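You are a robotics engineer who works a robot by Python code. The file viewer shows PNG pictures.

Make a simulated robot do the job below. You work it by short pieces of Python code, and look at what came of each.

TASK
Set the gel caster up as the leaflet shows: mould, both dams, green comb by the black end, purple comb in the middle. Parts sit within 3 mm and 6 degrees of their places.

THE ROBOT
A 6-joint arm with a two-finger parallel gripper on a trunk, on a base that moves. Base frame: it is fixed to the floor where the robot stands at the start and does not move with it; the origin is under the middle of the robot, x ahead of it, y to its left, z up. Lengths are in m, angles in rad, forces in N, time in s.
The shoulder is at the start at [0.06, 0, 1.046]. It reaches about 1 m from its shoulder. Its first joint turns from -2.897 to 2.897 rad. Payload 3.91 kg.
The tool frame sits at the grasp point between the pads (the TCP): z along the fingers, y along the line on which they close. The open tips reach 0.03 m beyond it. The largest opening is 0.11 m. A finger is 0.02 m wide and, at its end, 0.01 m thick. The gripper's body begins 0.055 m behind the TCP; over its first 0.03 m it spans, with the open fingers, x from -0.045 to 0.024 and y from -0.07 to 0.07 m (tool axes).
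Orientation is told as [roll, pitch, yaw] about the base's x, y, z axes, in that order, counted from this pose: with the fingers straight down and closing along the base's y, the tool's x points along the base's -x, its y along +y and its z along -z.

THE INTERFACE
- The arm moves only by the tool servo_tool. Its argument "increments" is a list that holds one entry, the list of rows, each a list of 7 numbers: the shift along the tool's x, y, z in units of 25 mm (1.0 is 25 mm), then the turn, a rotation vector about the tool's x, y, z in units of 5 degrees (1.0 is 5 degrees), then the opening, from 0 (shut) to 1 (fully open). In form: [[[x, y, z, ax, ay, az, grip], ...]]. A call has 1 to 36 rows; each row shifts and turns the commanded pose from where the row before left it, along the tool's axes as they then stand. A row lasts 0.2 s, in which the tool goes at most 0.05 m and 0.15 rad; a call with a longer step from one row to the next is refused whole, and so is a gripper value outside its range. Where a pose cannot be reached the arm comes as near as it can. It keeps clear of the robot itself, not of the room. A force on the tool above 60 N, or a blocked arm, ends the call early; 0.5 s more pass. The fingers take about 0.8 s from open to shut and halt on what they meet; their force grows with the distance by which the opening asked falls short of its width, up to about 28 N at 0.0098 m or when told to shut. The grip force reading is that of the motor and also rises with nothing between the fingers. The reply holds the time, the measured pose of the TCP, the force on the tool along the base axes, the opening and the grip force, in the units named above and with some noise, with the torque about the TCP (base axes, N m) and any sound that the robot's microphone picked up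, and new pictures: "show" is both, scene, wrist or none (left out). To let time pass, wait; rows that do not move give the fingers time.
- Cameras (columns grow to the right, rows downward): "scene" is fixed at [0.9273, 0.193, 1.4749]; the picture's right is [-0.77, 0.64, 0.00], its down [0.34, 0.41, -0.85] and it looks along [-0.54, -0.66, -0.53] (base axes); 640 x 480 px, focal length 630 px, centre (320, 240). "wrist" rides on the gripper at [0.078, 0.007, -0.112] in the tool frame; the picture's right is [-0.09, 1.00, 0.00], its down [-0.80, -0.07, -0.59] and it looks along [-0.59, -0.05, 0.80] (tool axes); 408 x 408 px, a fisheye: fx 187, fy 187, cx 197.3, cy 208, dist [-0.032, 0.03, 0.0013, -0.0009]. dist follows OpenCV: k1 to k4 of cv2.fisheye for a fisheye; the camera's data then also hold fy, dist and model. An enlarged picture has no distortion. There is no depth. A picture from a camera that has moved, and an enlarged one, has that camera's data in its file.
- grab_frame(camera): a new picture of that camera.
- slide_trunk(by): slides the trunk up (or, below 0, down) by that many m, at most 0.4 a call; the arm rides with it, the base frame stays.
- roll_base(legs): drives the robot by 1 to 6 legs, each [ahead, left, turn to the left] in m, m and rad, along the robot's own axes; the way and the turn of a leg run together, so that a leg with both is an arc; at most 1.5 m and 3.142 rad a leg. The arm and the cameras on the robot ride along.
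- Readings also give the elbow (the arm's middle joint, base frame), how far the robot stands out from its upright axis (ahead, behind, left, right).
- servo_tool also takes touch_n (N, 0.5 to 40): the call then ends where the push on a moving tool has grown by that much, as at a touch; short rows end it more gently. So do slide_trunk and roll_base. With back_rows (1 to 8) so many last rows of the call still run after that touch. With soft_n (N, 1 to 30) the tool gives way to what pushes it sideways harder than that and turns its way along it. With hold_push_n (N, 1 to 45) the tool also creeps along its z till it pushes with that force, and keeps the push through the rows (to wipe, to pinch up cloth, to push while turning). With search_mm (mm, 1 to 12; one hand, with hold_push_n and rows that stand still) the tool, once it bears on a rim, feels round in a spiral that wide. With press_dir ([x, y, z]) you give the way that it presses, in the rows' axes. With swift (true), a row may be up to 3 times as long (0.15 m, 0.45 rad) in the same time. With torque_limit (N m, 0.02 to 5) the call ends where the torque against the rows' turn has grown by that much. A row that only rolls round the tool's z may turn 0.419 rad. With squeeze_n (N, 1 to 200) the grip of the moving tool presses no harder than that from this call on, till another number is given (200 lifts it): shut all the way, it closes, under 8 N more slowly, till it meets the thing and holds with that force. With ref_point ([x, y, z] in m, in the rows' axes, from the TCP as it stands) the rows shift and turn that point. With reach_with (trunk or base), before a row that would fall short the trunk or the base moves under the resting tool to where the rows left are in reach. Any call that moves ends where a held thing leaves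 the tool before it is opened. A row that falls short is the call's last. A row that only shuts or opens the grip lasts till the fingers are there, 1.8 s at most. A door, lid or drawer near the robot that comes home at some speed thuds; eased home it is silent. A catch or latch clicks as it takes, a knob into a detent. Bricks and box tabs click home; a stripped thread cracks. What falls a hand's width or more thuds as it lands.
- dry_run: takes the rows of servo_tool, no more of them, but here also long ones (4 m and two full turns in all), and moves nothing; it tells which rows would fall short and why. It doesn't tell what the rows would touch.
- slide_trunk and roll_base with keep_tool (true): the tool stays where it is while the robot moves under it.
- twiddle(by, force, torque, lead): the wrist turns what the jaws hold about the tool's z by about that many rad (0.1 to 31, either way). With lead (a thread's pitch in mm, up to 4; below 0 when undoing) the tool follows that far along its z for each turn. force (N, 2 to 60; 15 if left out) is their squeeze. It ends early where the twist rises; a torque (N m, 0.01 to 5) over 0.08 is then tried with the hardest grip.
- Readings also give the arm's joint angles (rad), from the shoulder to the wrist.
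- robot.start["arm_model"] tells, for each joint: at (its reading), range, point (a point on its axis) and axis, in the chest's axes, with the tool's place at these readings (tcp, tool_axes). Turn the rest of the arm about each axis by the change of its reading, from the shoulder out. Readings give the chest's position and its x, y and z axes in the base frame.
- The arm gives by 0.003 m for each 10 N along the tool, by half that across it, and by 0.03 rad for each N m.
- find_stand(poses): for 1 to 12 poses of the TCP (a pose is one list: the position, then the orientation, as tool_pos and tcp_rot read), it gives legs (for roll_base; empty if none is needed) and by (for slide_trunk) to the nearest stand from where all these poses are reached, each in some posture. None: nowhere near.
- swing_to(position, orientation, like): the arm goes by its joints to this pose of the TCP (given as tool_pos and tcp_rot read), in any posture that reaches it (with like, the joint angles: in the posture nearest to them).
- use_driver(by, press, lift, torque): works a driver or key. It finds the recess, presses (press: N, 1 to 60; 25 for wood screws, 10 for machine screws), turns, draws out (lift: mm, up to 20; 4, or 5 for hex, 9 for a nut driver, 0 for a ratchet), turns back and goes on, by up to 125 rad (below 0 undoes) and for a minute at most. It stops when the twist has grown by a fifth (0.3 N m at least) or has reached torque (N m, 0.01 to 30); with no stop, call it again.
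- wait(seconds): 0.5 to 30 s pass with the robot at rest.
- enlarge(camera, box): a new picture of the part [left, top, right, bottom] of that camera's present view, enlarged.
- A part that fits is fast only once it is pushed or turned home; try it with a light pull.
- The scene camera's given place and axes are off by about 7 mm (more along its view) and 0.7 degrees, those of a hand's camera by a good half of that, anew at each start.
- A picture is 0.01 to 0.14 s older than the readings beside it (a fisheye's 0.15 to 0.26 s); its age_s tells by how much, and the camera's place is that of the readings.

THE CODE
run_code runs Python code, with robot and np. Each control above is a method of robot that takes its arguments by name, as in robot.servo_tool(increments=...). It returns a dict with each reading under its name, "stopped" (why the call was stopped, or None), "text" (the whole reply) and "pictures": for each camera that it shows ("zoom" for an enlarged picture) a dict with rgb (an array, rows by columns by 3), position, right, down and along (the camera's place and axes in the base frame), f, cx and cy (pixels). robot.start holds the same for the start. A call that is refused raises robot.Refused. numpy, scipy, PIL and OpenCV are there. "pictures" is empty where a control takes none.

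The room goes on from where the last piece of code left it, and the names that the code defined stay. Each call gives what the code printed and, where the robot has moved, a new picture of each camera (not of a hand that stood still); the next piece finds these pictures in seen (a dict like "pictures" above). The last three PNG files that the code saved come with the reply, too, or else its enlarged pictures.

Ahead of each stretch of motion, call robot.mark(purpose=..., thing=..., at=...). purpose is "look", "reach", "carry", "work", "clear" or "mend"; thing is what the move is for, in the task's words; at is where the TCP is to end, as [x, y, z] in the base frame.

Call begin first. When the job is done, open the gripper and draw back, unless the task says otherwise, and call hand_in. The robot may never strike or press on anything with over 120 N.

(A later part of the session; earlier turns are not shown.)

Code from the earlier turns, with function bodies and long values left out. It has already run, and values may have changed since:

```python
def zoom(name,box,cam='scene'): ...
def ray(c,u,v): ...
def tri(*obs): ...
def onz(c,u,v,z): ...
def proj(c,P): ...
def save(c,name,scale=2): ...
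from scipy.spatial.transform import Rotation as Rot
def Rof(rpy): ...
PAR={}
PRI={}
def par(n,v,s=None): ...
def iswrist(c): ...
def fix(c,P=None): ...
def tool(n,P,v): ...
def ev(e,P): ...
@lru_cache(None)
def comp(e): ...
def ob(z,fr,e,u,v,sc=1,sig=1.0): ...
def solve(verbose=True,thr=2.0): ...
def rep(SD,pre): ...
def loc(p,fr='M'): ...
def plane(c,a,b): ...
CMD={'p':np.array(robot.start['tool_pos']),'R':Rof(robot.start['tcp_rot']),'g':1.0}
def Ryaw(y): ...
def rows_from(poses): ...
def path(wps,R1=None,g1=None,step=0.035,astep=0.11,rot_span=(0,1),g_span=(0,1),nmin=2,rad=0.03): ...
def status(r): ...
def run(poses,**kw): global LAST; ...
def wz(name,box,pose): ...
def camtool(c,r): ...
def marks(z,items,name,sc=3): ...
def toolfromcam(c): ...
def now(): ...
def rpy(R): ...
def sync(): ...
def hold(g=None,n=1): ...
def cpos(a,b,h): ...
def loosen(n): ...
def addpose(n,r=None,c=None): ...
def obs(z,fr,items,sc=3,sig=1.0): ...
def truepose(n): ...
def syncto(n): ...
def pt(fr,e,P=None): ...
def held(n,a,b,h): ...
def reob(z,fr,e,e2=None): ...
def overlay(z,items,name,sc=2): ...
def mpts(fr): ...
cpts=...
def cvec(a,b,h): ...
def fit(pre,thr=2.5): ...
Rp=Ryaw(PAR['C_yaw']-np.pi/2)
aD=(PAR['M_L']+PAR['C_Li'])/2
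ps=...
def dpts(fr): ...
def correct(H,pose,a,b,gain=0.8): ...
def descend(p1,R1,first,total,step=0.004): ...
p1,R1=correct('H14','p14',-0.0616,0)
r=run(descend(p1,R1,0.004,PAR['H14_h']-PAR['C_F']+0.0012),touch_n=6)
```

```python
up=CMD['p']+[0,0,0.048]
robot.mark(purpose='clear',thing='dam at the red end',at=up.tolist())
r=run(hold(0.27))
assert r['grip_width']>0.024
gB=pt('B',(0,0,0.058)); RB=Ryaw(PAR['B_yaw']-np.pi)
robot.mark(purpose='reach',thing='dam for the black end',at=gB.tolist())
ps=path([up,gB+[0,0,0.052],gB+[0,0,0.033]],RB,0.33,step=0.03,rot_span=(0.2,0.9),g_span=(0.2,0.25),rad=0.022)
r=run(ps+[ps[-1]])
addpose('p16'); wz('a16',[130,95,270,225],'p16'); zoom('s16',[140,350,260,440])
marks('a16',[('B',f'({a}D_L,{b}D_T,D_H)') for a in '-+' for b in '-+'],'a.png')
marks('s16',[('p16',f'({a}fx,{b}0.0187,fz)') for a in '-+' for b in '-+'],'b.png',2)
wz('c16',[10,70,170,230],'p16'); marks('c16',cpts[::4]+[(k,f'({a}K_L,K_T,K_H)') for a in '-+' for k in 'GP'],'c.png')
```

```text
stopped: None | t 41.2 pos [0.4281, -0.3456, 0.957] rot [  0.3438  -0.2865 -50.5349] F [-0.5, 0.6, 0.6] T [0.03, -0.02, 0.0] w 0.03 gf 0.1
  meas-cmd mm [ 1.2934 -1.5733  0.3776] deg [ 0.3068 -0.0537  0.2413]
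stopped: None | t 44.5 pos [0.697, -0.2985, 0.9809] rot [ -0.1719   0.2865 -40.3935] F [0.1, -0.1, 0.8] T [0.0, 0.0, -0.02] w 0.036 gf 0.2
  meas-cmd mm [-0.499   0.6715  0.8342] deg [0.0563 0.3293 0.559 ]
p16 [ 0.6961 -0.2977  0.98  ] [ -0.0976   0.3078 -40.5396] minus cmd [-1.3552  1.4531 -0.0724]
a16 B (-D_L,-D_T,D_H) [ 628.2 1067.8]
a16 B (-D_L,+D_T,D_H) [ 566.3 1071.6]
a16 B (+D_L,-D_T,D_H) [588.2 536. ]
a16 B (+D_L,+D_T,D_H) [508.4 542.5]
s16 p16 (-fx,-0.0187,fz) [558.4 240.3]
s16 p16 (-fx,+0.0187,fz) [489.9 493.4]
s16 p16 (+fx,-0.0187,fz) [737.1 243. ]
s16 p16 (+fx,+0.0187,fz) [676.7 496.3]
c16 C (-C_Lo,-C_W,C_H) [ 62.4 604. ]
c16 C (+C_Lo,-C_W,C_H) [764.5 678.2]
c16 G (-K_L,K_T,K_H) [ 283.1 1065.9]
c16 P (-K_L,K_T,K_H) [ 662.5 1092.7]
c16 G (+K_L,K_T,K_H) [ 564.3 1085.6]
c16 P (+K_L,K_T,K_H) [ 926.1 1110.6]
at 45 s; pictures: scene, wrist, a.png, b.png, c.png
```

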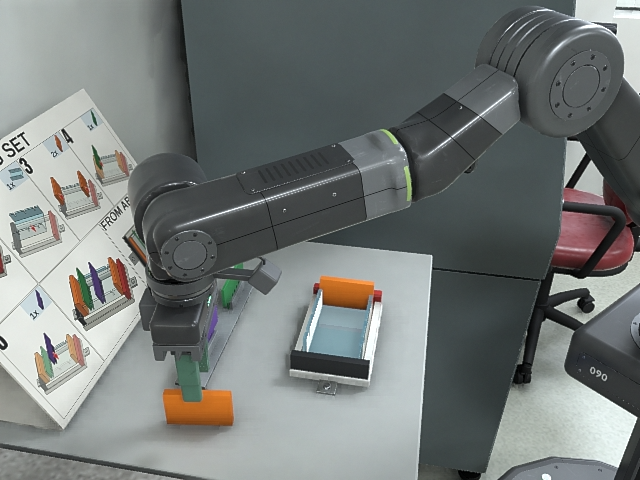

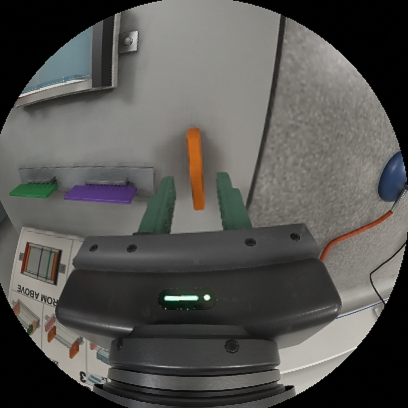

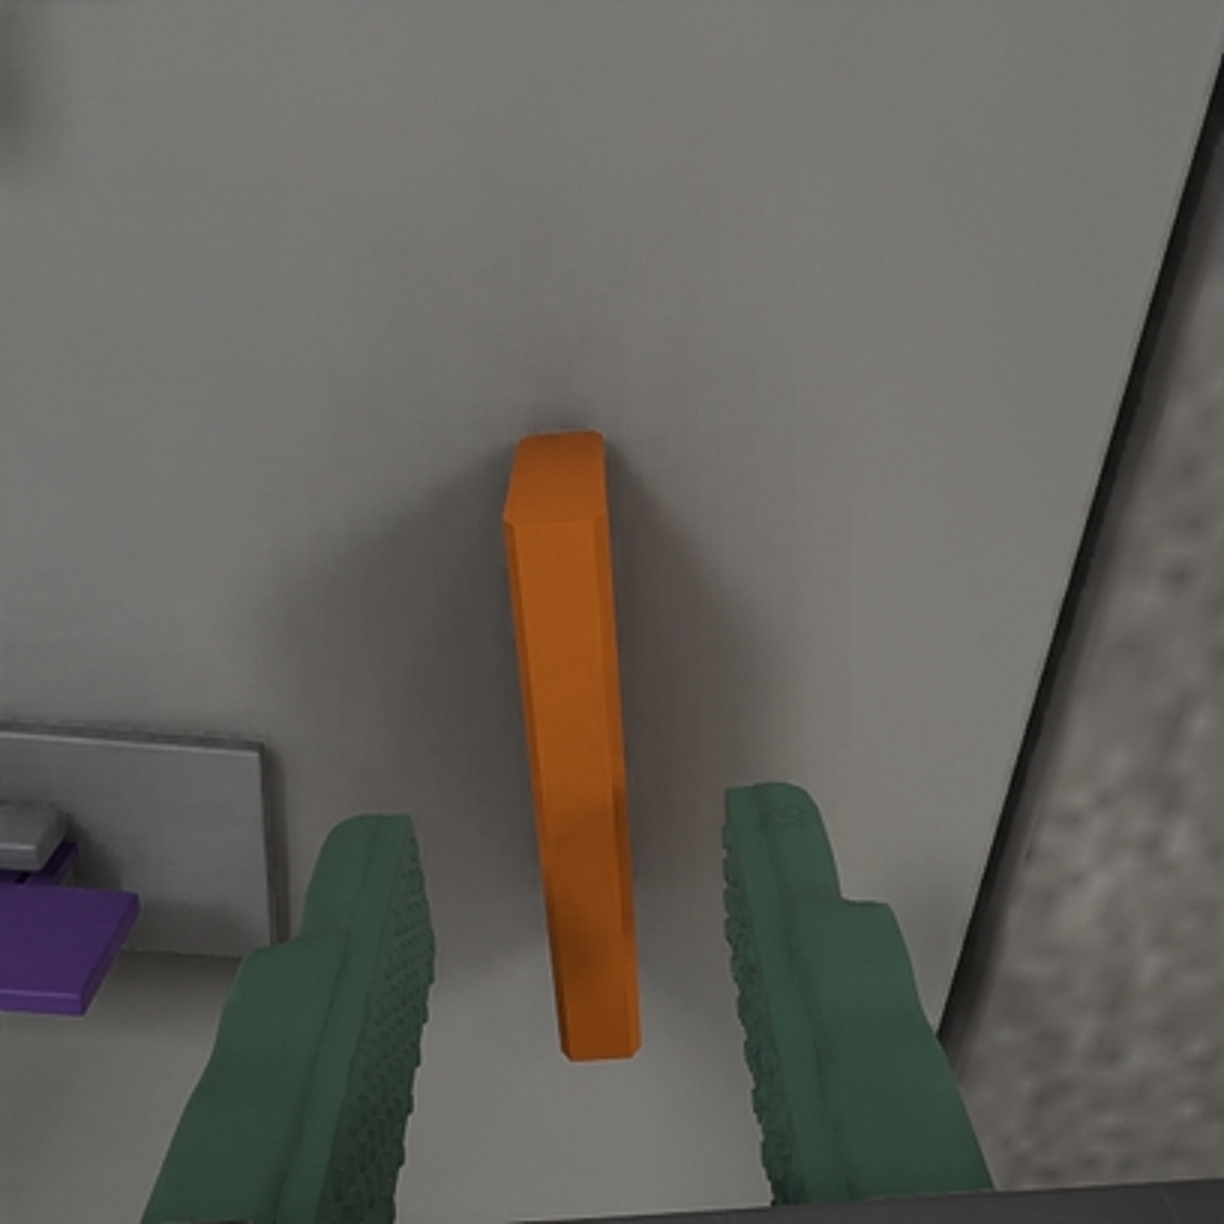

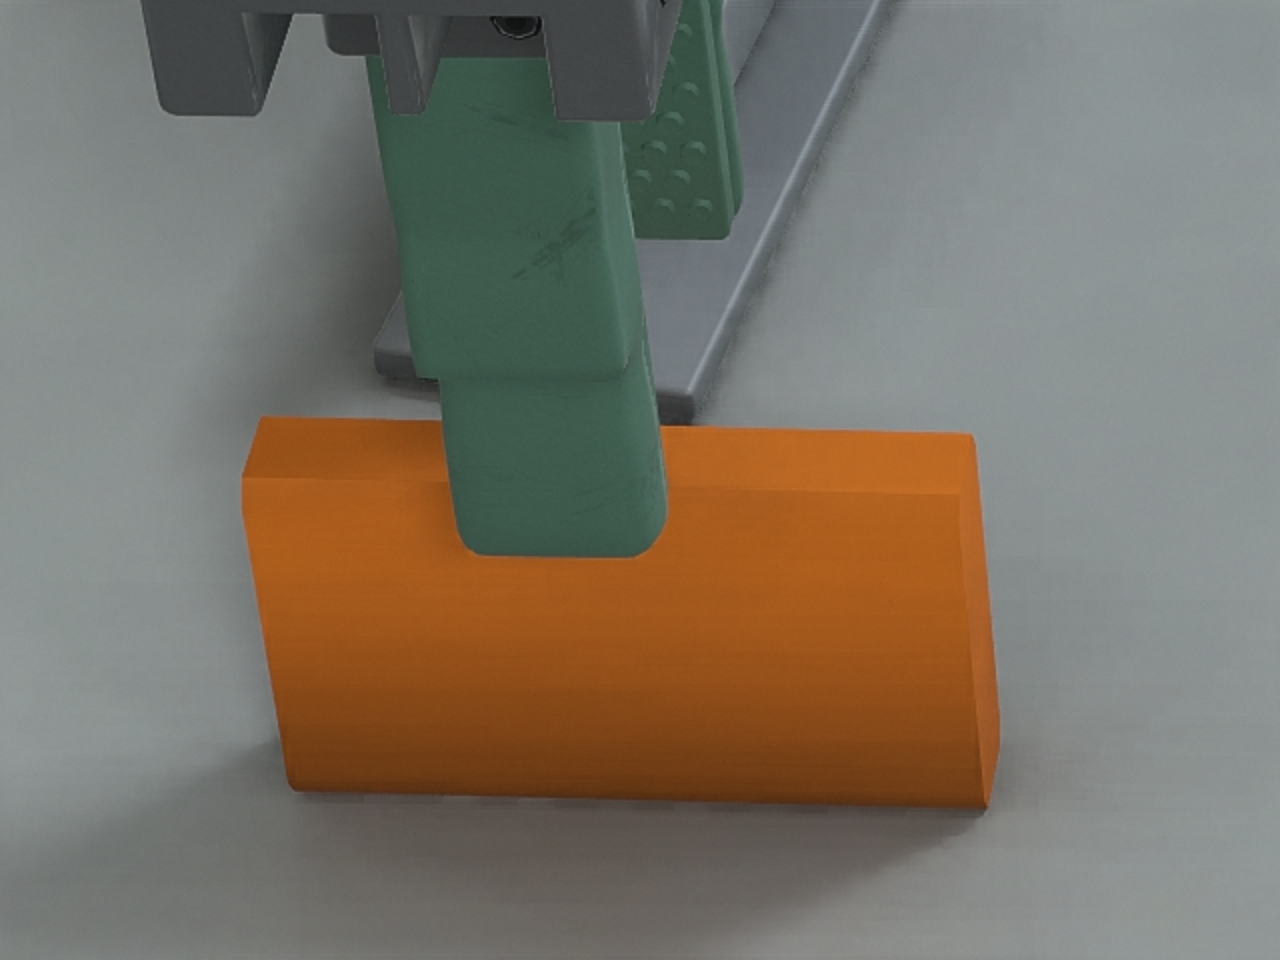

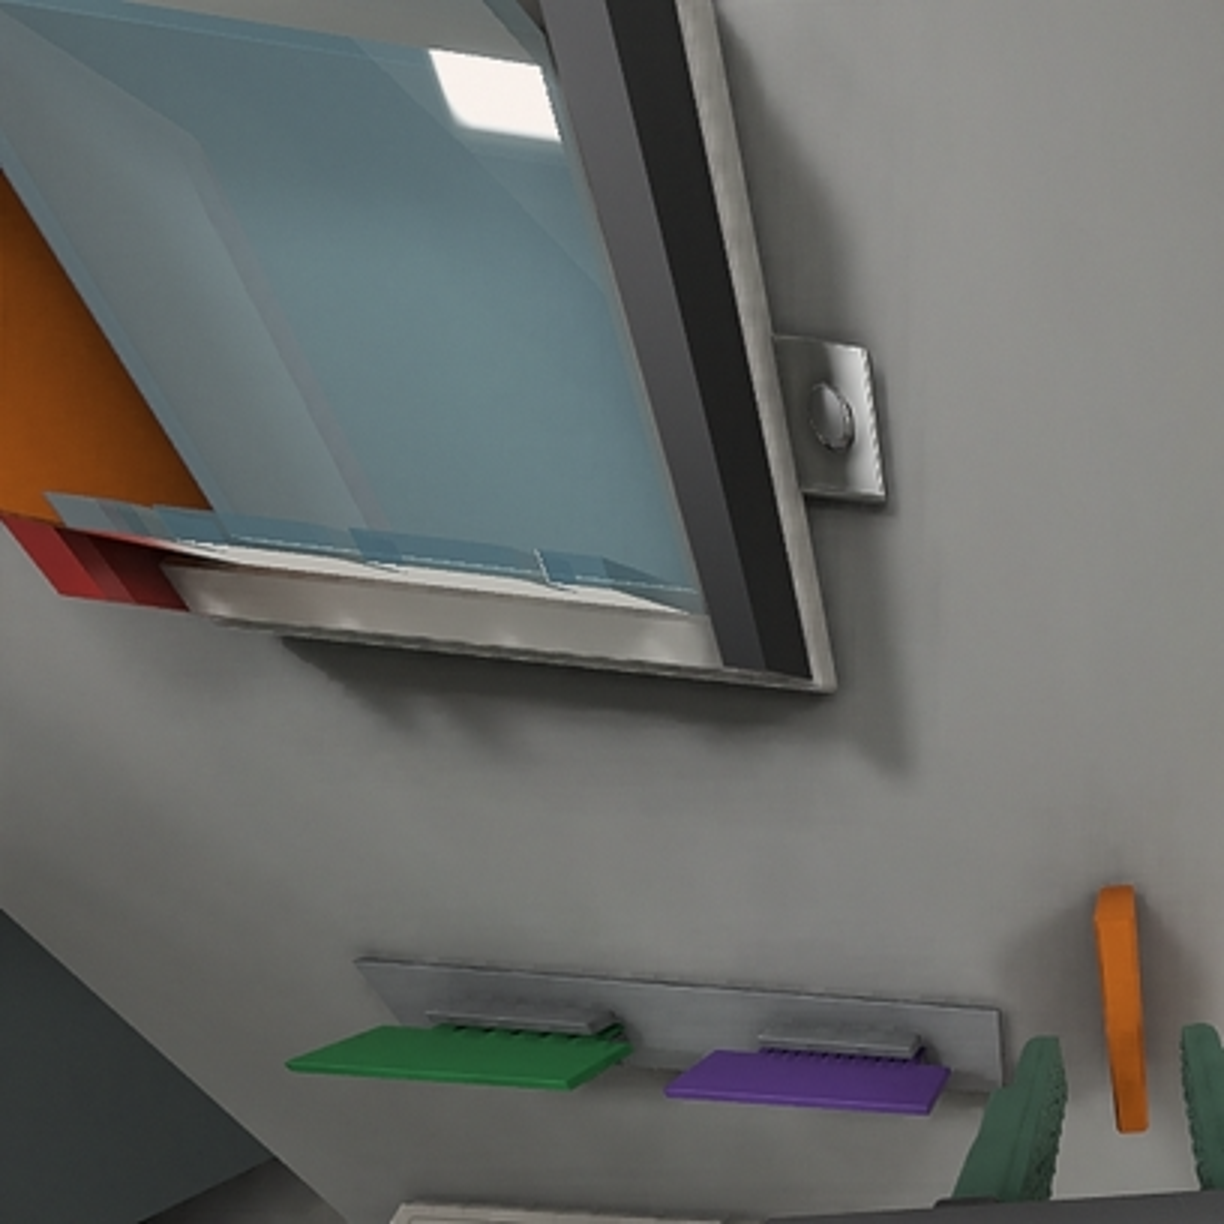

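```python
obs('a16','B',[('(D_L,D_T,D_H)',514,524),('(D_L,-D_T,D_H)',594,518),('(-D_L,D_T,D_H)',570,1062),('(-D_L,-D_T,D_H)',632,1058),('(D_L,D_B,0)',533,435),('(D_L,-D_B,0)',596,431)],3,0.7)
obs('a16','P',[('(K_L,-K_T,K_H)',82,1016),('(K_L,K_T,K_S)',139,893)],3,0.7)
obs('c16','C',[('(-C_Lo,-C_W,C_H)',59,594),('(C_Lo,-C_W,C_H)',766,670),('(C_Lt,-C_W,C_H)',724,665),('(C_Lo,-C_W,C_F)',813,680)],3,0.7)
obs('c16','G',[('(-K_L,K_T,K_H)',284,1064),('(K_L,-K_T,K_H)',570,1090)],3,0.7);obs('c16','P',[('(K_L,-K_T,K_H)',930,1115),('(-K_L,K_T,K_H)',665,1090)],3,0.7)
obs('s16','p16',[('(fx,-g12,fz)',729,240)],2)
fit(['s_','w_','p16','zt','B_','G_','P_','K_'])
syncto('p16')
gB=pt('B',(0,0,0.058)); RB=Ryaw(PAR['B_yaw']-np.pi); print((gB-CMD['p'])*1000)
assert np.linalg.norm((gB-CMD['p'])[:2])<0.004
robot.mark(purpose='reach',thing='dam for the black end',at=gB.tolist())
r=run(path([gB+[0,0,0.018],gB],RB,0.24,step=0.012,rad=0.008))
assert not r['stopped']
r=run(hold(0.0,3))
```

```text
rms 0.6306955522733626
  big ('m8', 'C', '(-C_Lo,-C_W,C_H)') [-2.7841 -0.1898]
  big ('s12', 'p12', '(-fx,-g12,fz)') [-2.3102 -1.4299]
  big ('s12', 'p12', '(-fx,g12,fz)') [-2.7303 -0.7834]
  big ('s16', 'p16', '(fx,-g12,fz)') [-2.3233 -1.0562]
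s_tx=0.3(1.2) s_rx=0.30(0.04) s_ty=8.5(0.9) s_ry=0.24(0.07) s_tz=8.4(1.8) s_rz=-0.49(0.06)
w_tx=0.9(0.2) w_rx=0.25(0.08) w_ty=0.9(0.4) w_ry=0.02(0.06) w_tz=-3.1(0.6) w_rz=-0.09(0.06)
p16_tx=0.5(0.5) p16_rx=-0.11(0.12) p16_ty=-1.4(0.6) p16_ry=0.03(0.10) p16_tz=-0.0(0.4) p16_rz=-0.03(0.08)
zt=889.2(0.7)
B_x=697.3(0.5) B_y=-298.9(0.5) B_yaw=138.98(0.14)
G_x=535.3(0.4) G_y=-476.1(0.5) G_yaw=39.76(0.14)
P_x=630.7(0.4) P_y=-396.8(0.5) P_yaw=39.89(0.13)
K_L=45.6(0.1) K_T=1.8(0.1) K_H=50.3(0.2) K_S=20.9(0.2) K_Lt=31.2(0.4) K_Tt=1.1(0.1) K_B=5.0(0.4)
true [ 0.6967 -0.2991  0.9799] [ -0.2002   0.2601 -40.5735]
[  0.6401   0.2275 -32.7826]
stopped: None | t 45.7 pos [0.6988, -0.2976, 0.9474] rot [  0.1719  -0.1146 -41.0811] F [0.3, -0.1, -0.4] T [0.02, 0.01, 0.03] w 0.0281 gf 0.0
  meas-cmd mm [1.4902 1.2853 0.2336] deg [ 0.0544 -0.1993 -0.0594]
stopped: None | t 46.9 pos [0.6985, -0.2976, 0.9485] rot [  0.1719  -0.1146 -41.0811] F [-0.7, -0.8, -0.1] T [0.0, 0.04, -0.02] w 0.0111 gf 27.7
  meas-cmd mm [1.1902 1.2853 1.3336] deg [ 0.0544 -0.1993 -0.0594]
at 47 s; pictures: scene, wrist
```

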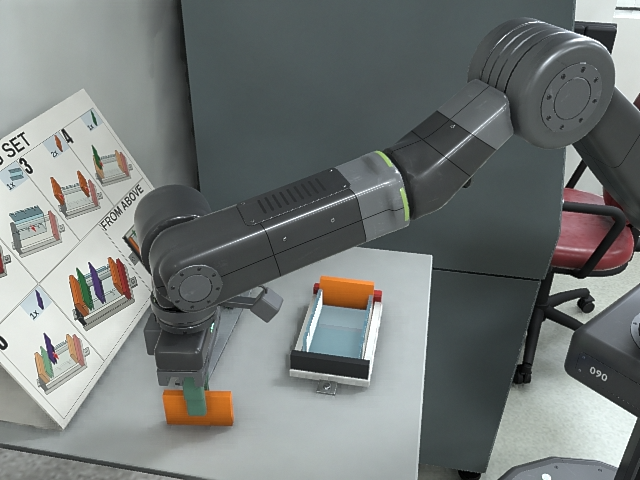

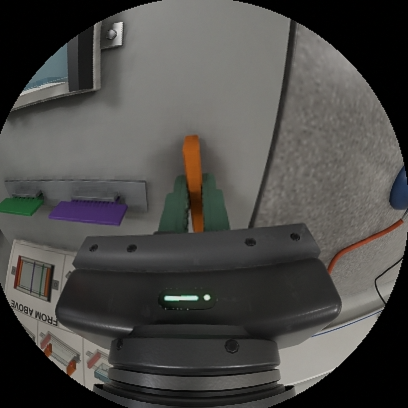

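```python
robot.mark(purpose='carry',thing='dam for the black end',at=cpos(aD,0,0.058+PAR['C_F']).tolist())
ps=path([CMD['p']+[0,0,0.064],cpos(aD,0,0.058+0.064),cpos(aD,0,0.058+0.050)],Rp,0.0,step=0.024,rot_span=(0.15,0.9),rad=0.035)
r=run(ps+[ps[-1]])
addpose('p17'); wz('a17',[125,95,265,235],'p17'); zoom('s17',[272,292,392,382]); wz('c17',[65,95,245,235],'p17')
held('H17',aD,0,0.05)
marks('a17',dpts('H17'),'a.png');marks('s17',dpts('H17'),'b.png',2);marks('c17',cpts[::4]+mpts('H11')[1::4]+dpts('H15')[1::2],'c.png')
```

```text
stopped: None | t 49.9 pos [0.522, -0.2676, 0.9964] rot [  0.1719  -0.0573 -50.3057] F [0.0, 0.4, -0.1] T [0.02, 0.0, 0.01] w 0.011 gf 27.7
  meas-cmd mm [ 0.2499 -0.7625 -0.7664] deg [ 0.0658 -0.1688 -0.0407]
p17 [ 0.5203 -0.2674  0.9967] [  0.2836  -0.1567 -50.3345] minus cmd [-1.4923 -0.5143 -0.4862]
a17 H17 (-D_T,-D_L,0) [626.2 967. ]
a17 H17 (-D_T,-D_L,D_H) [ 626.2 1178.1]
a17 H17 (-D_T,+D_L,0) [569.4 455.2]
a17 H17 (-D_T,+D_L,D_H) [551.9 586.3]
a17 H17 (+D_T,-D_L,0) [684.9 962.6]
a17 H17 (+D_T,-D_L,D_H) [ 698.1 1173.3]
a17 H17 (+D_T,+D_L,0) [644.2 448.2]
a17 H17 (+D_T,+D_L,D_H) [649.6 577.6]
s17 H17 (-D_T,-D_L,0) [331.2 465.3]
s17 H17 (-D_T,-D_L,D_H) [329.3 148.1]
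s17 H17 (-D_T,+D_L,0) [968.4 549. ]
s17 H17 (-D_T,+D_L,D_H) [987.1 229.5]
s17 H17 (+D_T,-D_L,0) [314.9 515.1]
s17 H17 (+D_T,-D_L,D_H) [312.5 196.3]
s17 H17 (+D_T,+D_L,0) [958.2 600.3]
s17 H17 (+D_T,+D_L,D_H) [976.8 279.3]
c17 C (-C_Lo,-C_W,C_H) [410.3 952.6]
c17 C (-C_Lo,+C_W,C_H) [184.8 539.4]
c17 C (+C_Lo,-C_W,C_H) [1037.1  905.8]
c17 C (+C_Lo,+C_W,C_H) [1021.4  457.1]
c17 H11 (-M_L,-M_W,M_H) [474.3 929.6]
c17 H11 (-M_L,+M_W,M_H) [314.3 599.4]
c17 H11 (+M_L,-M_W,M_H) [931.9 895. ]
c17 H11 (+M_L,+M_W,M_H) [891.2 545. ]
c17 H15 (-D_T,-D_L,D_H) [398.  971.8]
c17 H15 (-D_T,+D_L,D_H) [207.2 633.7]
c17 H15 (+D_T,-D_L,D_H) [437.6 968.8]
c17 H15 (+D_T,+D_L,D_H) [257.4 629. ]
at 50 s; pictures: scene, wrist, a.png, b.png, c.png
```

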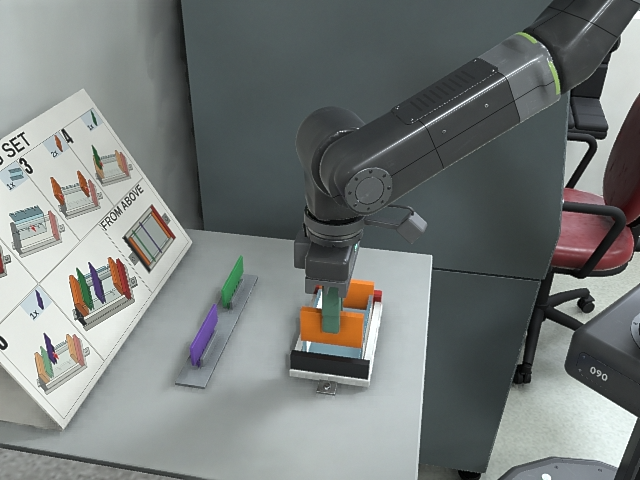

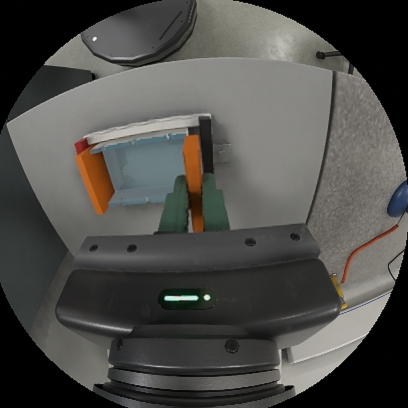

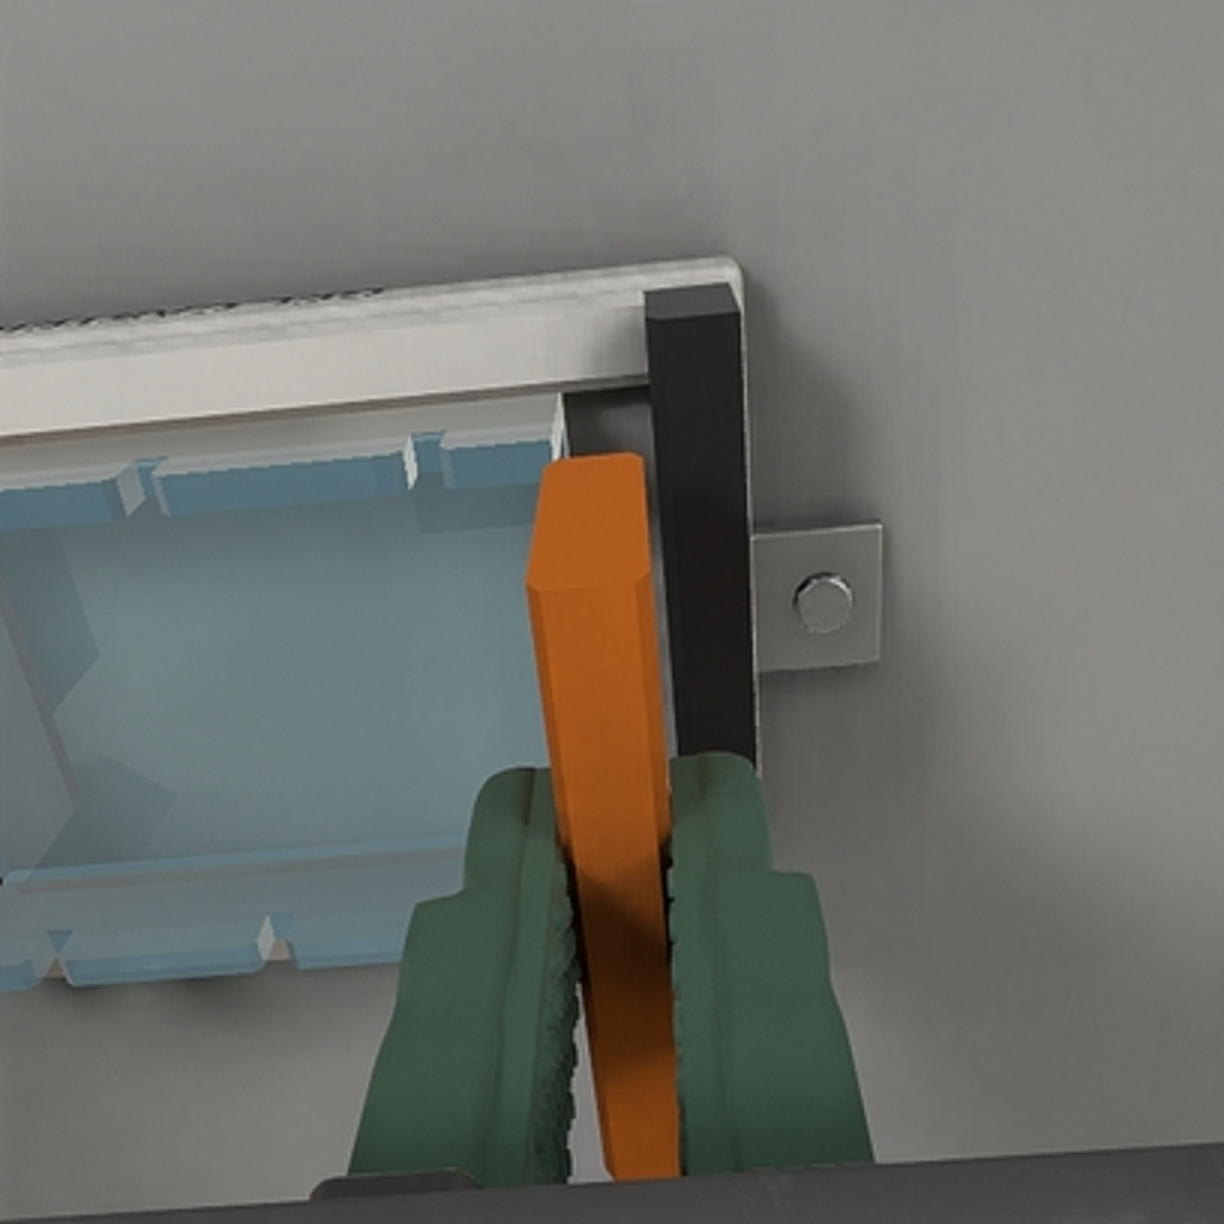

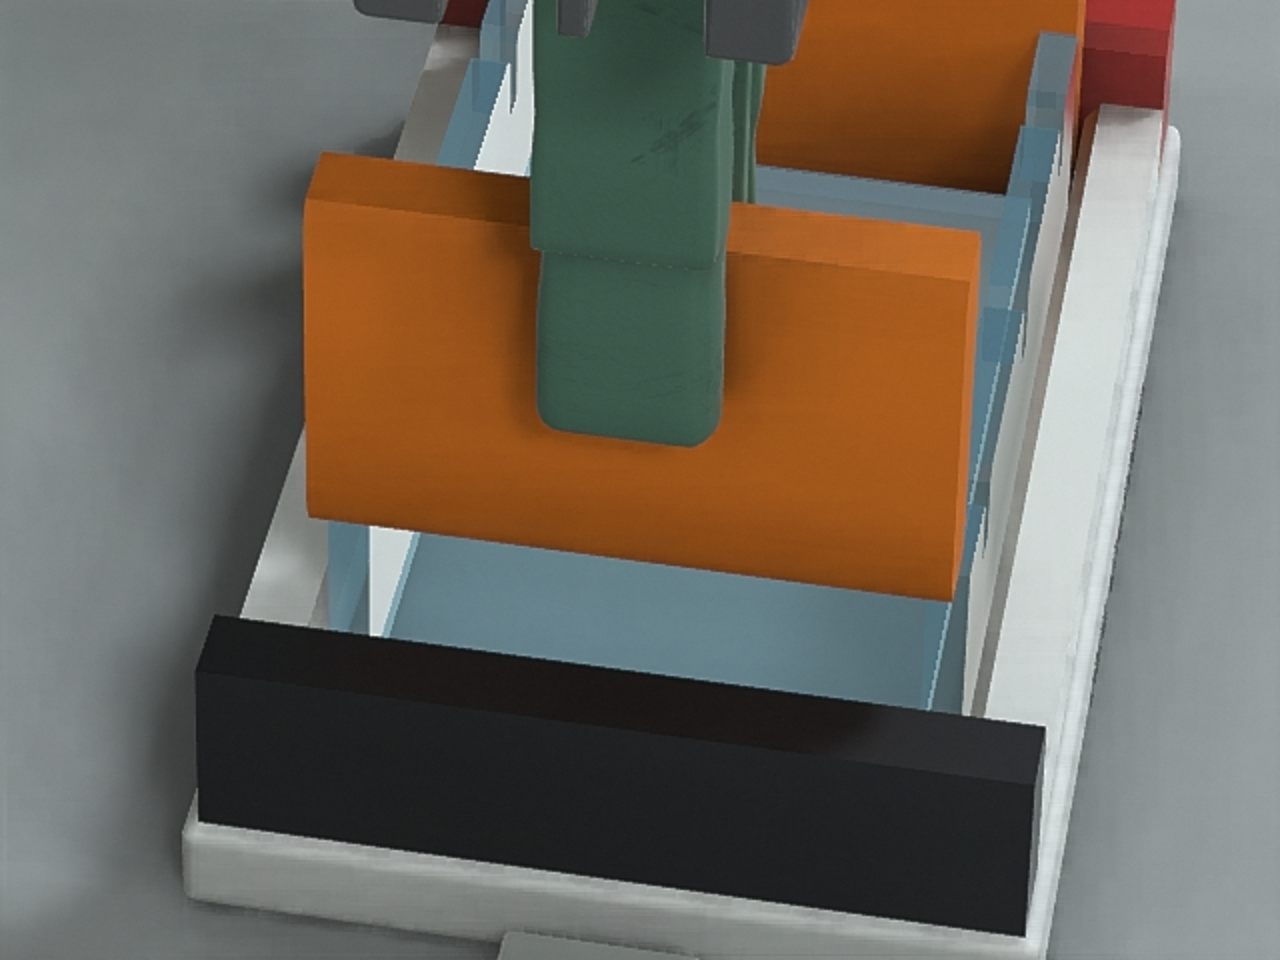

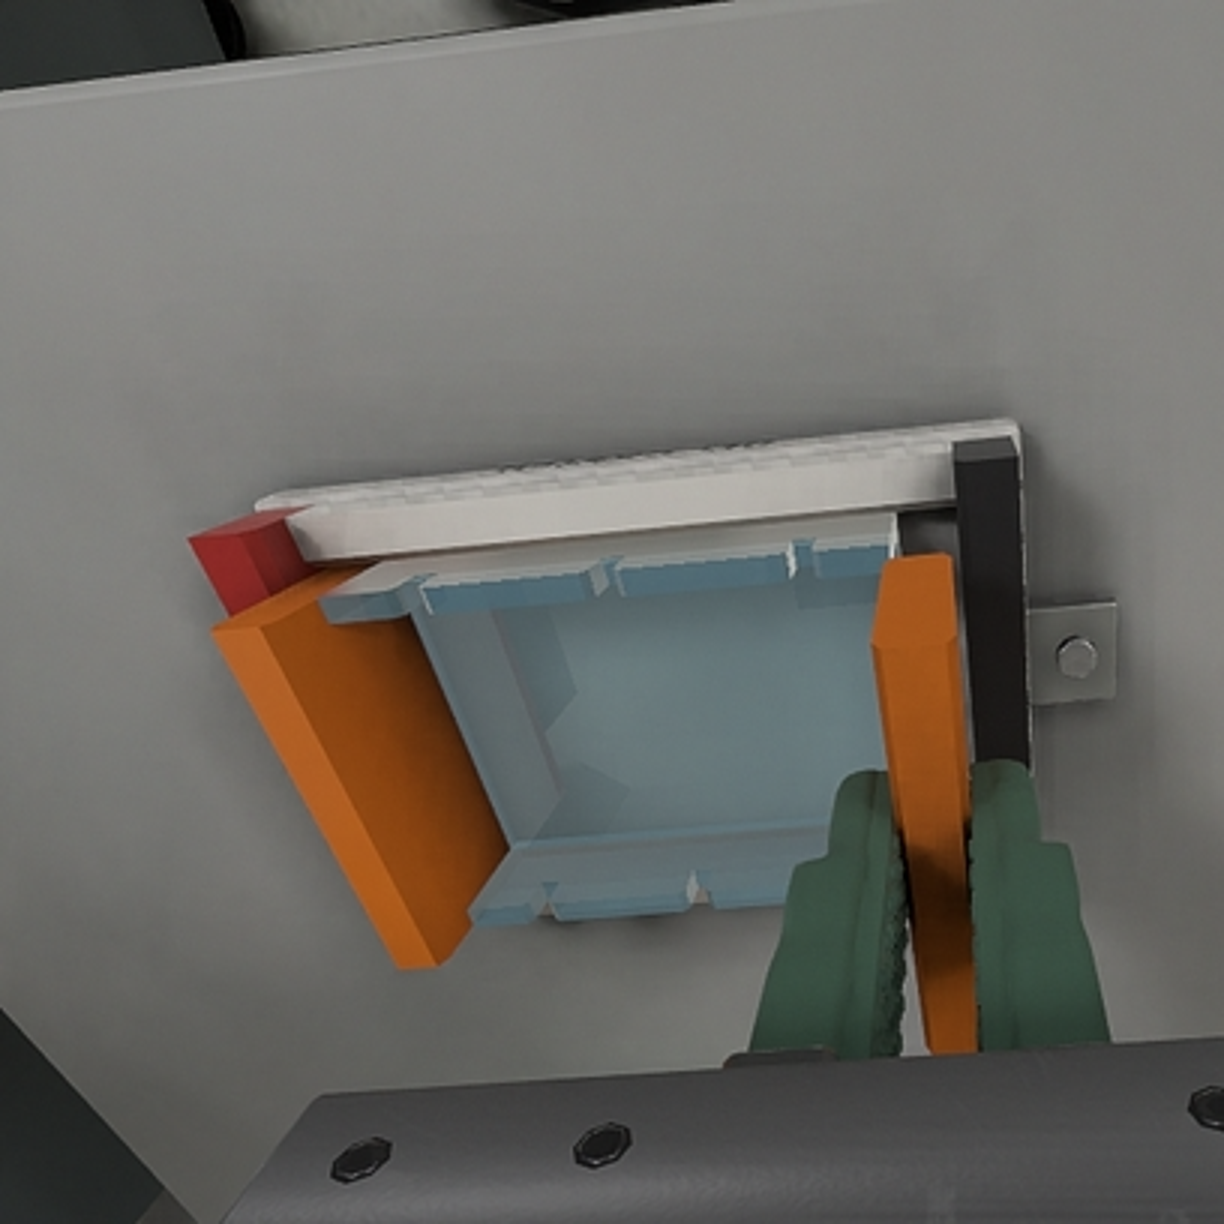

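```python
obs('a17','H17',[('(-D_T,D_L,D_H)',539,591),('(D_T,D_L,D_H)',636,583),('(-D_B,D_L,0)',560,459),('(D_B,D_L,0)',633,452)],3,0.7)
obs('a17','C',[('(C_Lo,C_W,C_H)',740,313),('(C_Lt,C_W,C_H)',661,321),('(C_Lo,C_W,C_F)',728,282),('(C_Li,C_W,C_F)',643,290)],3,0.7)
obs('a17','H11',[('(M_L,M_W,M_H)',551,440)],3,0.7)
obs('c17','C',[('(-C_Lo,C_W,C_H)',188,538),('(-C_Lt,C_W,C_H)',240,533),('(C_Lo,C_W,C_H)',1018,456)],3,0.7)
obs('c17','H15',[('(-D_T,D_L,D_H)',211,632),('(D_T,D_L,D_H)',260,627),('(-D_T,-D_L,D_H)',398,969),('(D_T,-D_L,D_H)',438,967)],3,0.7)
obs('c17','H11',[('(-M_L,M_W,M_H)',317,598),('(-M_L,-M_W,M_H)',475,927)],3,0.7)
PRI['H15_h']=(PAR['C_F'],0.0003);PRI['H15_ra']=(0,0.001)
obs('s17','H17',[('(-D_T,-D_L,D_H)',322,151),('(D_T,-D_L,D_H)',306,198),('(-D_T,D_L,D_H)',980,232),('(D_T,D_L,D_H)',970,281),('(D_B,-D_L,0)',309,517),('(D_B,D_L,0)',951,602)],2)
obs('s17','C',[('(C_Lt,-C_W,C_H)',215,615),('(C_Lt,C_W,C_H)',1046,728)],2)
SD=fit(['p17','C_','M_','D_','H11','H15','H17'])
```

```text
rms 0.6097566410270827
  big ('m8', 'C', '(-C_Lo,-C_W,C_H)') [-2.7639 -0.1834]
  big ('s12', 'p12', '(-fx,-g12,fz)') [-2.3017 -1.4626]
  big ('s12', 'p12', '(-fx,g12,fz)') [-2.722 -0.816]
  big ('s16', 'p16', '(fx,-g12,fz)') [-2.2912 -1.0721]
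p17_tx=0.3(0.4) p17_rx=-0.09(0.13) p17_ty=0.4(0.4) p17_ry=0.02(0.15) p17_tz=1.2(0.5) p17_rz=-0.02(0.09)
C_x=474.5(0.3) C_y=-306.2(0.4) C_yaw=39.78(0.08) C_Lo=79.8(0.2) C_W=49.9(0.1) C_H=35.7(0.2) C_Lt=69.8(0.2) C_Li=67.7(0.2) C_Hc=32.5(0.3) C_F=11.8(0.2) C_Wi=39.4(0.2) C_Wt=41.4(0.2) C_Hr=23.6(0.2) C_Hq=20.2(0.3) C_Wr=49.9(0.2)
M_x=468.3(0.5) M_y=-577.8(0.6) M_yaw=39.10(0.11) M_W=38.9(0.1) M_L=55.1(0.1) M_H=31.7(0.2) M_Wi=34.0(0.1) M_F=3.7(0.2)
D_L=38.4(0.1) D_T=4.6(0.0) D_H=47.6(0.2) D_B=4.6(0.1)
H11_a=-0.3(0.2) H11_b=-0.2(0.1) H11_h=11.8(0.2) H11_ra=-0.00(0.01) H11_rb=0.00(0.01) H11_rz=-0.02(0.10)
H15_a=-61.6(1.0) H15_b=-0.0(0.3) H15_h=11.9(0.3) H15_ra=-0.00(0.06) H15_rb=-0.05(1.09) H15_rz=-0.26(0.34)
H17_a=60.5(0.3) H17_b=-0.9(0.1) H17_h=48.8(0.3) H17_ra=0.09(0.19) H17_rb=-0.01(0.26) H17_rz=-0.04(0.30)
at 50 s; pictures: none, as the robot has not moved
```

```python
p1,R1=correct('H17','p17',0.0613,0.0001,gain=0)
r=run(descend(p1,R1,0.003,PAR['H17_h']-PAR['C_F']+0.0012),touch_n=6); print(r['text'])
addpose('p18'); wz('a18',[95,95,255,235],'p18'); zoom('s18',[272,300,392,390])
held('H18',0.0613,0,PAR['C_F'])
marks('a18',dpts('H18'),'a.png'); overlay('s18',dpts('H18')+mpts('H11'),'b.png')
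```

```text
corr mm [-0.0468  1.2514  0.    ]
stopped: None | t 52.8 pos [0.5224, -0.2652, 0.9586] rot [  0.1146  -0.1146 -50.3057] F [-2.2, -2.1, 1.3] T [-0.05, 0.06, 0.0] w 0.011 gf 27.5
  meas-cmd mm [ 0.6966  0.3861 -0.3699] deg [-0.0149 -0.1614 -0.0407]
t: 52.8
tool_pos: [0.5224, -0.2652, 0.9586]
tcp_rot: [0.002, -0.002, -0.878]
wrist_force: [-2.2, -2.1, 1.3]
mean force: [-2.49, -2.18, 1.2]
wrist_torque: [-0.05, 0.06, 0.0]
grip_width: 0.011
grasp_force: 27.5
joint angles: [0.398, 0.73, 0.0, 1.405, 0.0, 1.004, 0.48]
elbow: [0.2898, -0.0964, 1.4021]
joints allow a turn about the tool's z of: [2.443, -3.491]
trunk travel left (down, up): [-0.461, 0.079]
robot x, y, heading: [0.0016, 0.001, -0.003]
stands out: [0.602, 0.28, 0.28, 0.32]
chest position: [-0.0001, -0.0015, 1.0461]
chest axes: [[1.0, -0.0001, -0.0009], [0.0001, 1.0, 0.001], [0.0009, -0.001, 1.0]]
p18 [ 0.5212 -0.2662  0.9594] [  0.1123  -0.2031 -50.2595] minus cmd [-0.4601 -0.5899  0.3945]
a18 H18 (-D_T,-D_L,0) [793.1 933.8]
a18 H18 (-D_T,-D_L,D_H) [ 790.3 1110.4]
a18 H18 (-D_T,+D_L,0) [743.9 505.8]
a18 H18 (-D_T,+D_L,D_H) [725.2 616.1]
a18 H18 (+D_T,-D_L,0) [842.2 930.2]
a18 H18 (+D_T,-D_L,D_H) [ 850.4 1106.6]
a18 H18 (+D_T,+D_L,0) [806.4 500. ]
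a18 H18 (+D_T,+D_L,D_H) [806.6 609. ]
at 53 s; pictures: scene, wrist, a.png, b.png
```

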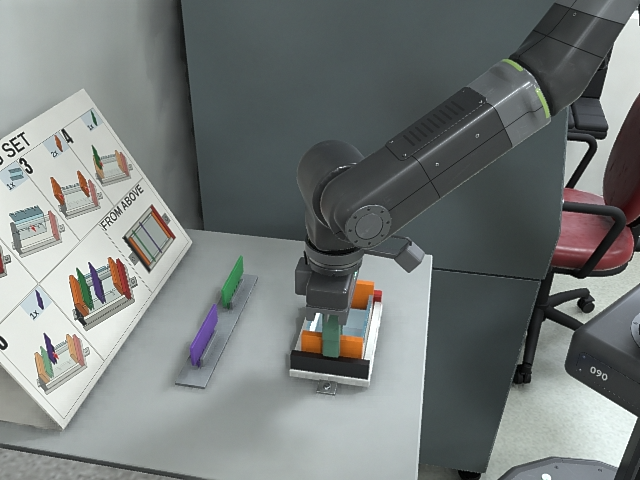

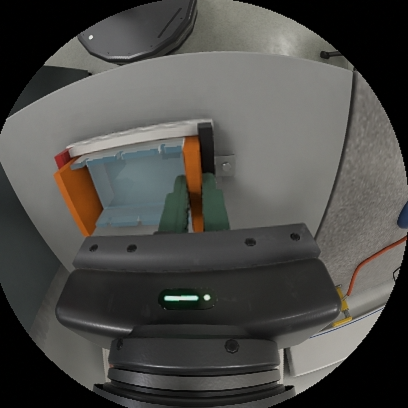

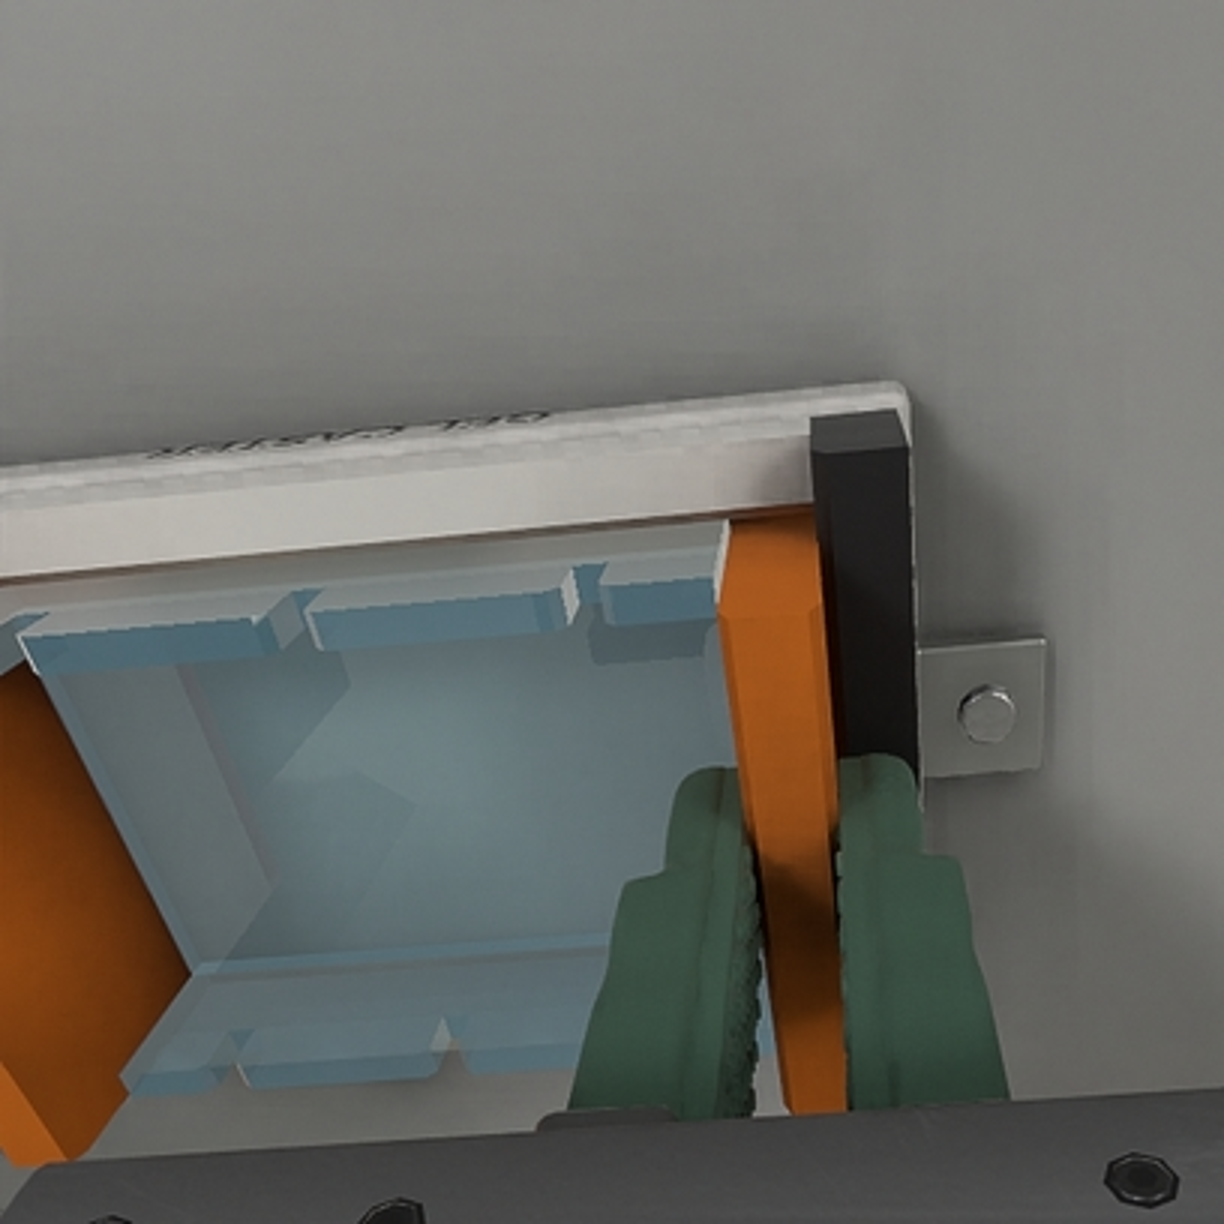

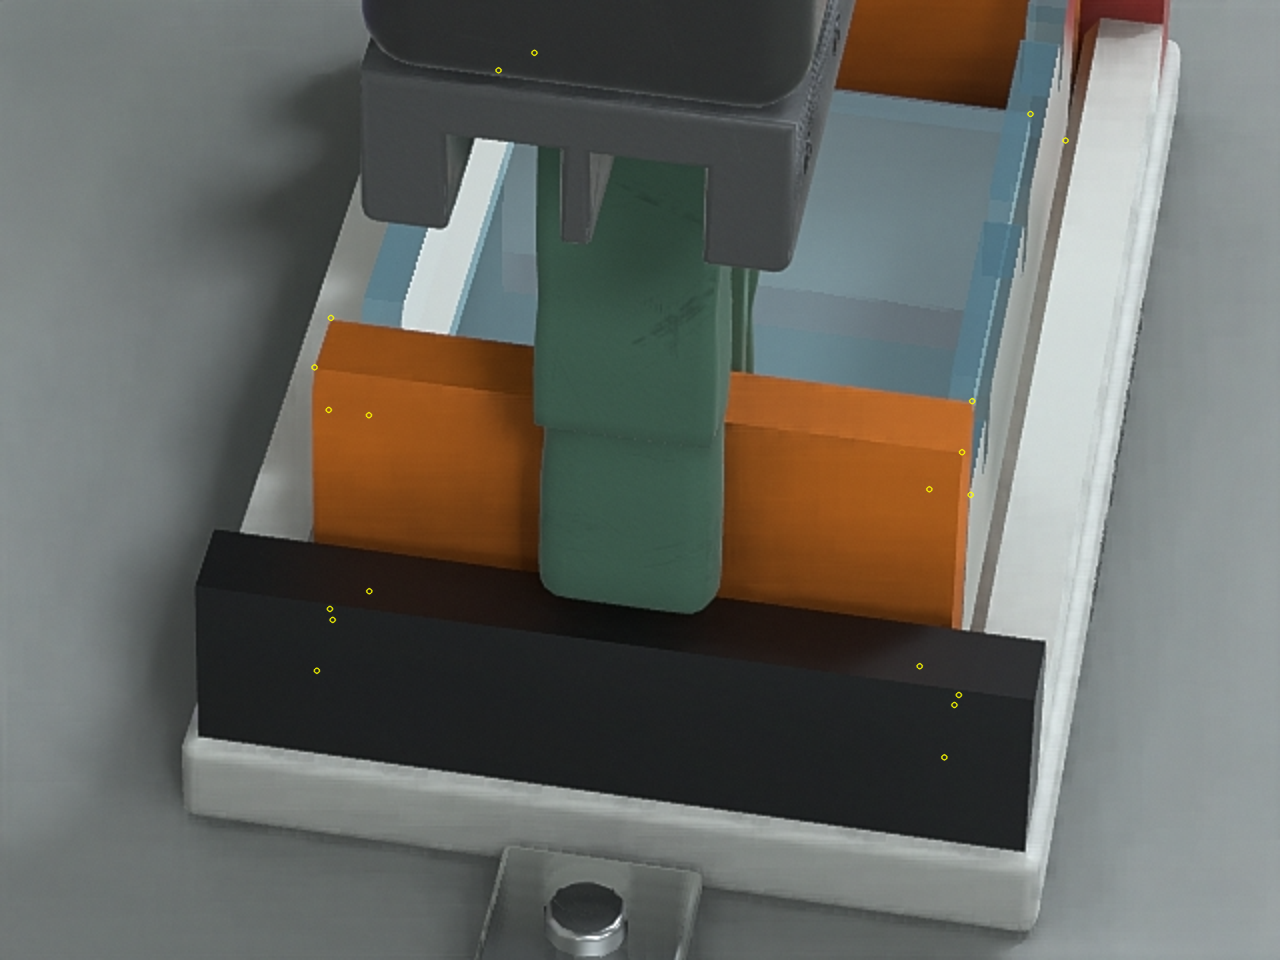

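```python
par('M_S',0.0375,0.01);par('M_Sw',0.0025,0.01);par('M_Sh',0.021,0.01)
obs('a15','C',[('(-C_Lo,C_W,C_H)',264,531),('(-C_Lt,C_W,C_H)',361,522),('(-C_Lo,C_W,C_F)',289,485),('(-C_Li,C_W,C_F)',387,475)],3,0.7)
obs('a15','H11',[('(-M_S-M_Sw,M_W,M_Sh)',629,597),('(-M_S+M_Sw,M_W,M_Sh)',672,592),('(-M_Sw,M_W,M_Sh)',975,565),('(M_Sw,M_W,M_Sh)',1015,560)],3,0.7)
obs('a18','C',[('(C_Lo,C_W,C_H)',909,445),('(C_Lt,C_W,C_H)',826,453),('(C_Lo,C_W,C_F)',895,408),('(C_Li,C_W,C_F)',809,417)],3,0.7)
obs('a18','H11',[('(M_S-M_Sw,M_W,M_Sh)',571,567),('(M_S+M_Sw,M_W,M_Sh)',607,563),('(-M_Sw,M_W,M_Sh)',289,593),('(M_Sw,M_W,M_Sh)',325,589),('(-M_L,-M_W,M_H)',131,1096)],3,0.7)
obs('f1','M',[('(-M_Wi,M_S-M_Sw,M_Sh)',968,798),('(-M_Wi,M_S+M_Sw,M_Sh)',1000,803),('(-M_W,M_S-M_Sw,M_Sh)',977,785),('(-M_Wi,-M_Sw,M_Sh)',710,770),('(-M_Wi,M_Sw,M_Sh)',741,775),('(-M_W,-M_Sw,M_Sh)',720,756)],2,1)
SD=fit(['p18','M_','H11','G_','K_'])
syncto('p18'); CMD['p']=CMD['p']+cvec(0.0004,0,-0.0004)
up=CMD['p']+[0,0,0.048]
robot.mark(purpose='clear',thing='dam at the black end',at=up.tolist())
r=run(hold(0.25))
assert r['grip_width']>0.022
gG=pt('G',(0,0,0.062))
robot.mark(purpose='reach',thing='green comb',at=gG.tolist())
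ps=path([up,gG+[0,0,0.052],gG+[0,0,0.031]],Ryaw(PAR['G_yaw']),0.25,step=0.03,astep=0.125,rot_span=(0.11,0.95),rad=0.022)
r=run(ps+[ps[-1]])
addpose('p19'); wz('a19',[130,95,270,235],'p19'); zoom('s19',[175,225,295,315])
def kpts(k): return [(k,f'({a}K_L,{b}K_T,{h})') for a in '-+' for b in '-+' for h in ['K_H','K_S']]
marks('a19',kpts('G'),'a.png')
marks('s19',[('p19',f'({a}fx,{b}0.0145,fz)') for a in '-+' for b in '-+'],'b.png',2)
```

```text
rms 0.6049687901006353
  big ('m8', 'C', '(-C_Lo,-C_W,C_H)') [-2.7874 -0.236 ]
  big ('s12', 'p12', '(-fx,-g12,fz)') [-2.3121 -1.4565]
  big ('s12', 'p12', '(-fx,g12,fz)') [-2.7417 -0.8072]
  big ('s16', 'p16', '(fx,-g12,fz)') [-2.2958 -1.0739]
p18_tx=0.1(0.3) p18_rx=0.01(0.15) p18_ty=0.5(0.4) p18_ry=-0.03(0.16) p18_tz=-0.9(0.5) p18_rz=-0.05(0.11)
M_x=468.2(0.5) M_y=-577.7(0.6) M_yaw=39.12(0.11) M_W=38.9(0.1) M_L=55.1(0.1) M_H=31.7(0.2) M_Wi=34.0(0.1) M_F=3.7(0.2) M_S=38.0(0.1) M_Sw=2.4(0.1) M_Sh=22.1(0.2)
H11_a=-0.3(0.1) H11_b=-0.2(0.1) H11_h=11.8(0.2) H11_ra=-0.00(0.01) H11_rb=-0.00(0.01) H11_rz=-0.04(0.08)
G_x=535.2(0.4) G_y=-476.1(0.4) G_yaw=39.76(0.13)
K_L=45.6(0.1) K_T=1.8(0.1) K_H=50.3(0.2) K_S=20.9(0.2) K_Lt=31.1(0.4) K_Tt=1.1(0.1) K_B=5.0(0.4)
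true [ 0.5213 -0.2657  0.9585] [  0.1455  -0.2164 -50.3074]
stopped: None | t 53.7 pos [0.5219, -0.2647, 0.9568] rot [  0.1146   0.     -50.3057] F [0.2, -0.8, 0.0] T [0.02, -0.03, 0.0] w 0.0279 gf 0.0
  meas-cmd mm [ 0.2456  0.7122 -1.2767] deg [0.1468 0.162  0.0017]
stopped: None | t 58.0 pos [0.536, -0.4757, 0.9836] rot [ 0.0573 -0.0573 39.706 ] F [1.0, 0.6, -0.2] T [0.04, -0.03, 0.01] w 0.0279 gf 0.1
  meas-cmd mm [0.7838 0.3946 1.3928] deg [ 0.0807 -0.0074 -0.0559]
p19 [ 0.5365 -0.4753  0.983 ] [-0.0154 -0.2968 39.6513] minus cmd [1.3288 0.7611 0.8018]
a19 G (-K_L,-K_T,K_H) [522.2 398.5]
a19 G (-K_L,-K_T,K_S) [531. 346.]
a19 G (-K_L,+K_T,K_H) [554.8 395.4]
a19 G (-K_L,+K_T,K_S) [559.1 343.2]
a19 G (+K_L,-K_T,K_H) [ 592.2 1046.6]
a19 G (+K_L,-K_T,K_S) [591.5 938.3]
a19 G (+K_L,+K_T,K_H) [ 616.  1044.9]
a19 G (+K_L,+K_T,K_S) [612.8 936.7]
s19 p19 (-fx,-0.0145,fz) [476.5 454.7]
s19 p19 (-fx,+0.0145,fz) [682.6 479.2]
s19 p19 (+fx,-0.0145,fz) [522.1 377.8]
s19 p19 (+fx,+0.0145,fz) [724.8 401.4]
at 58 s; pictures: scene, wrist, a.png, b.png
```

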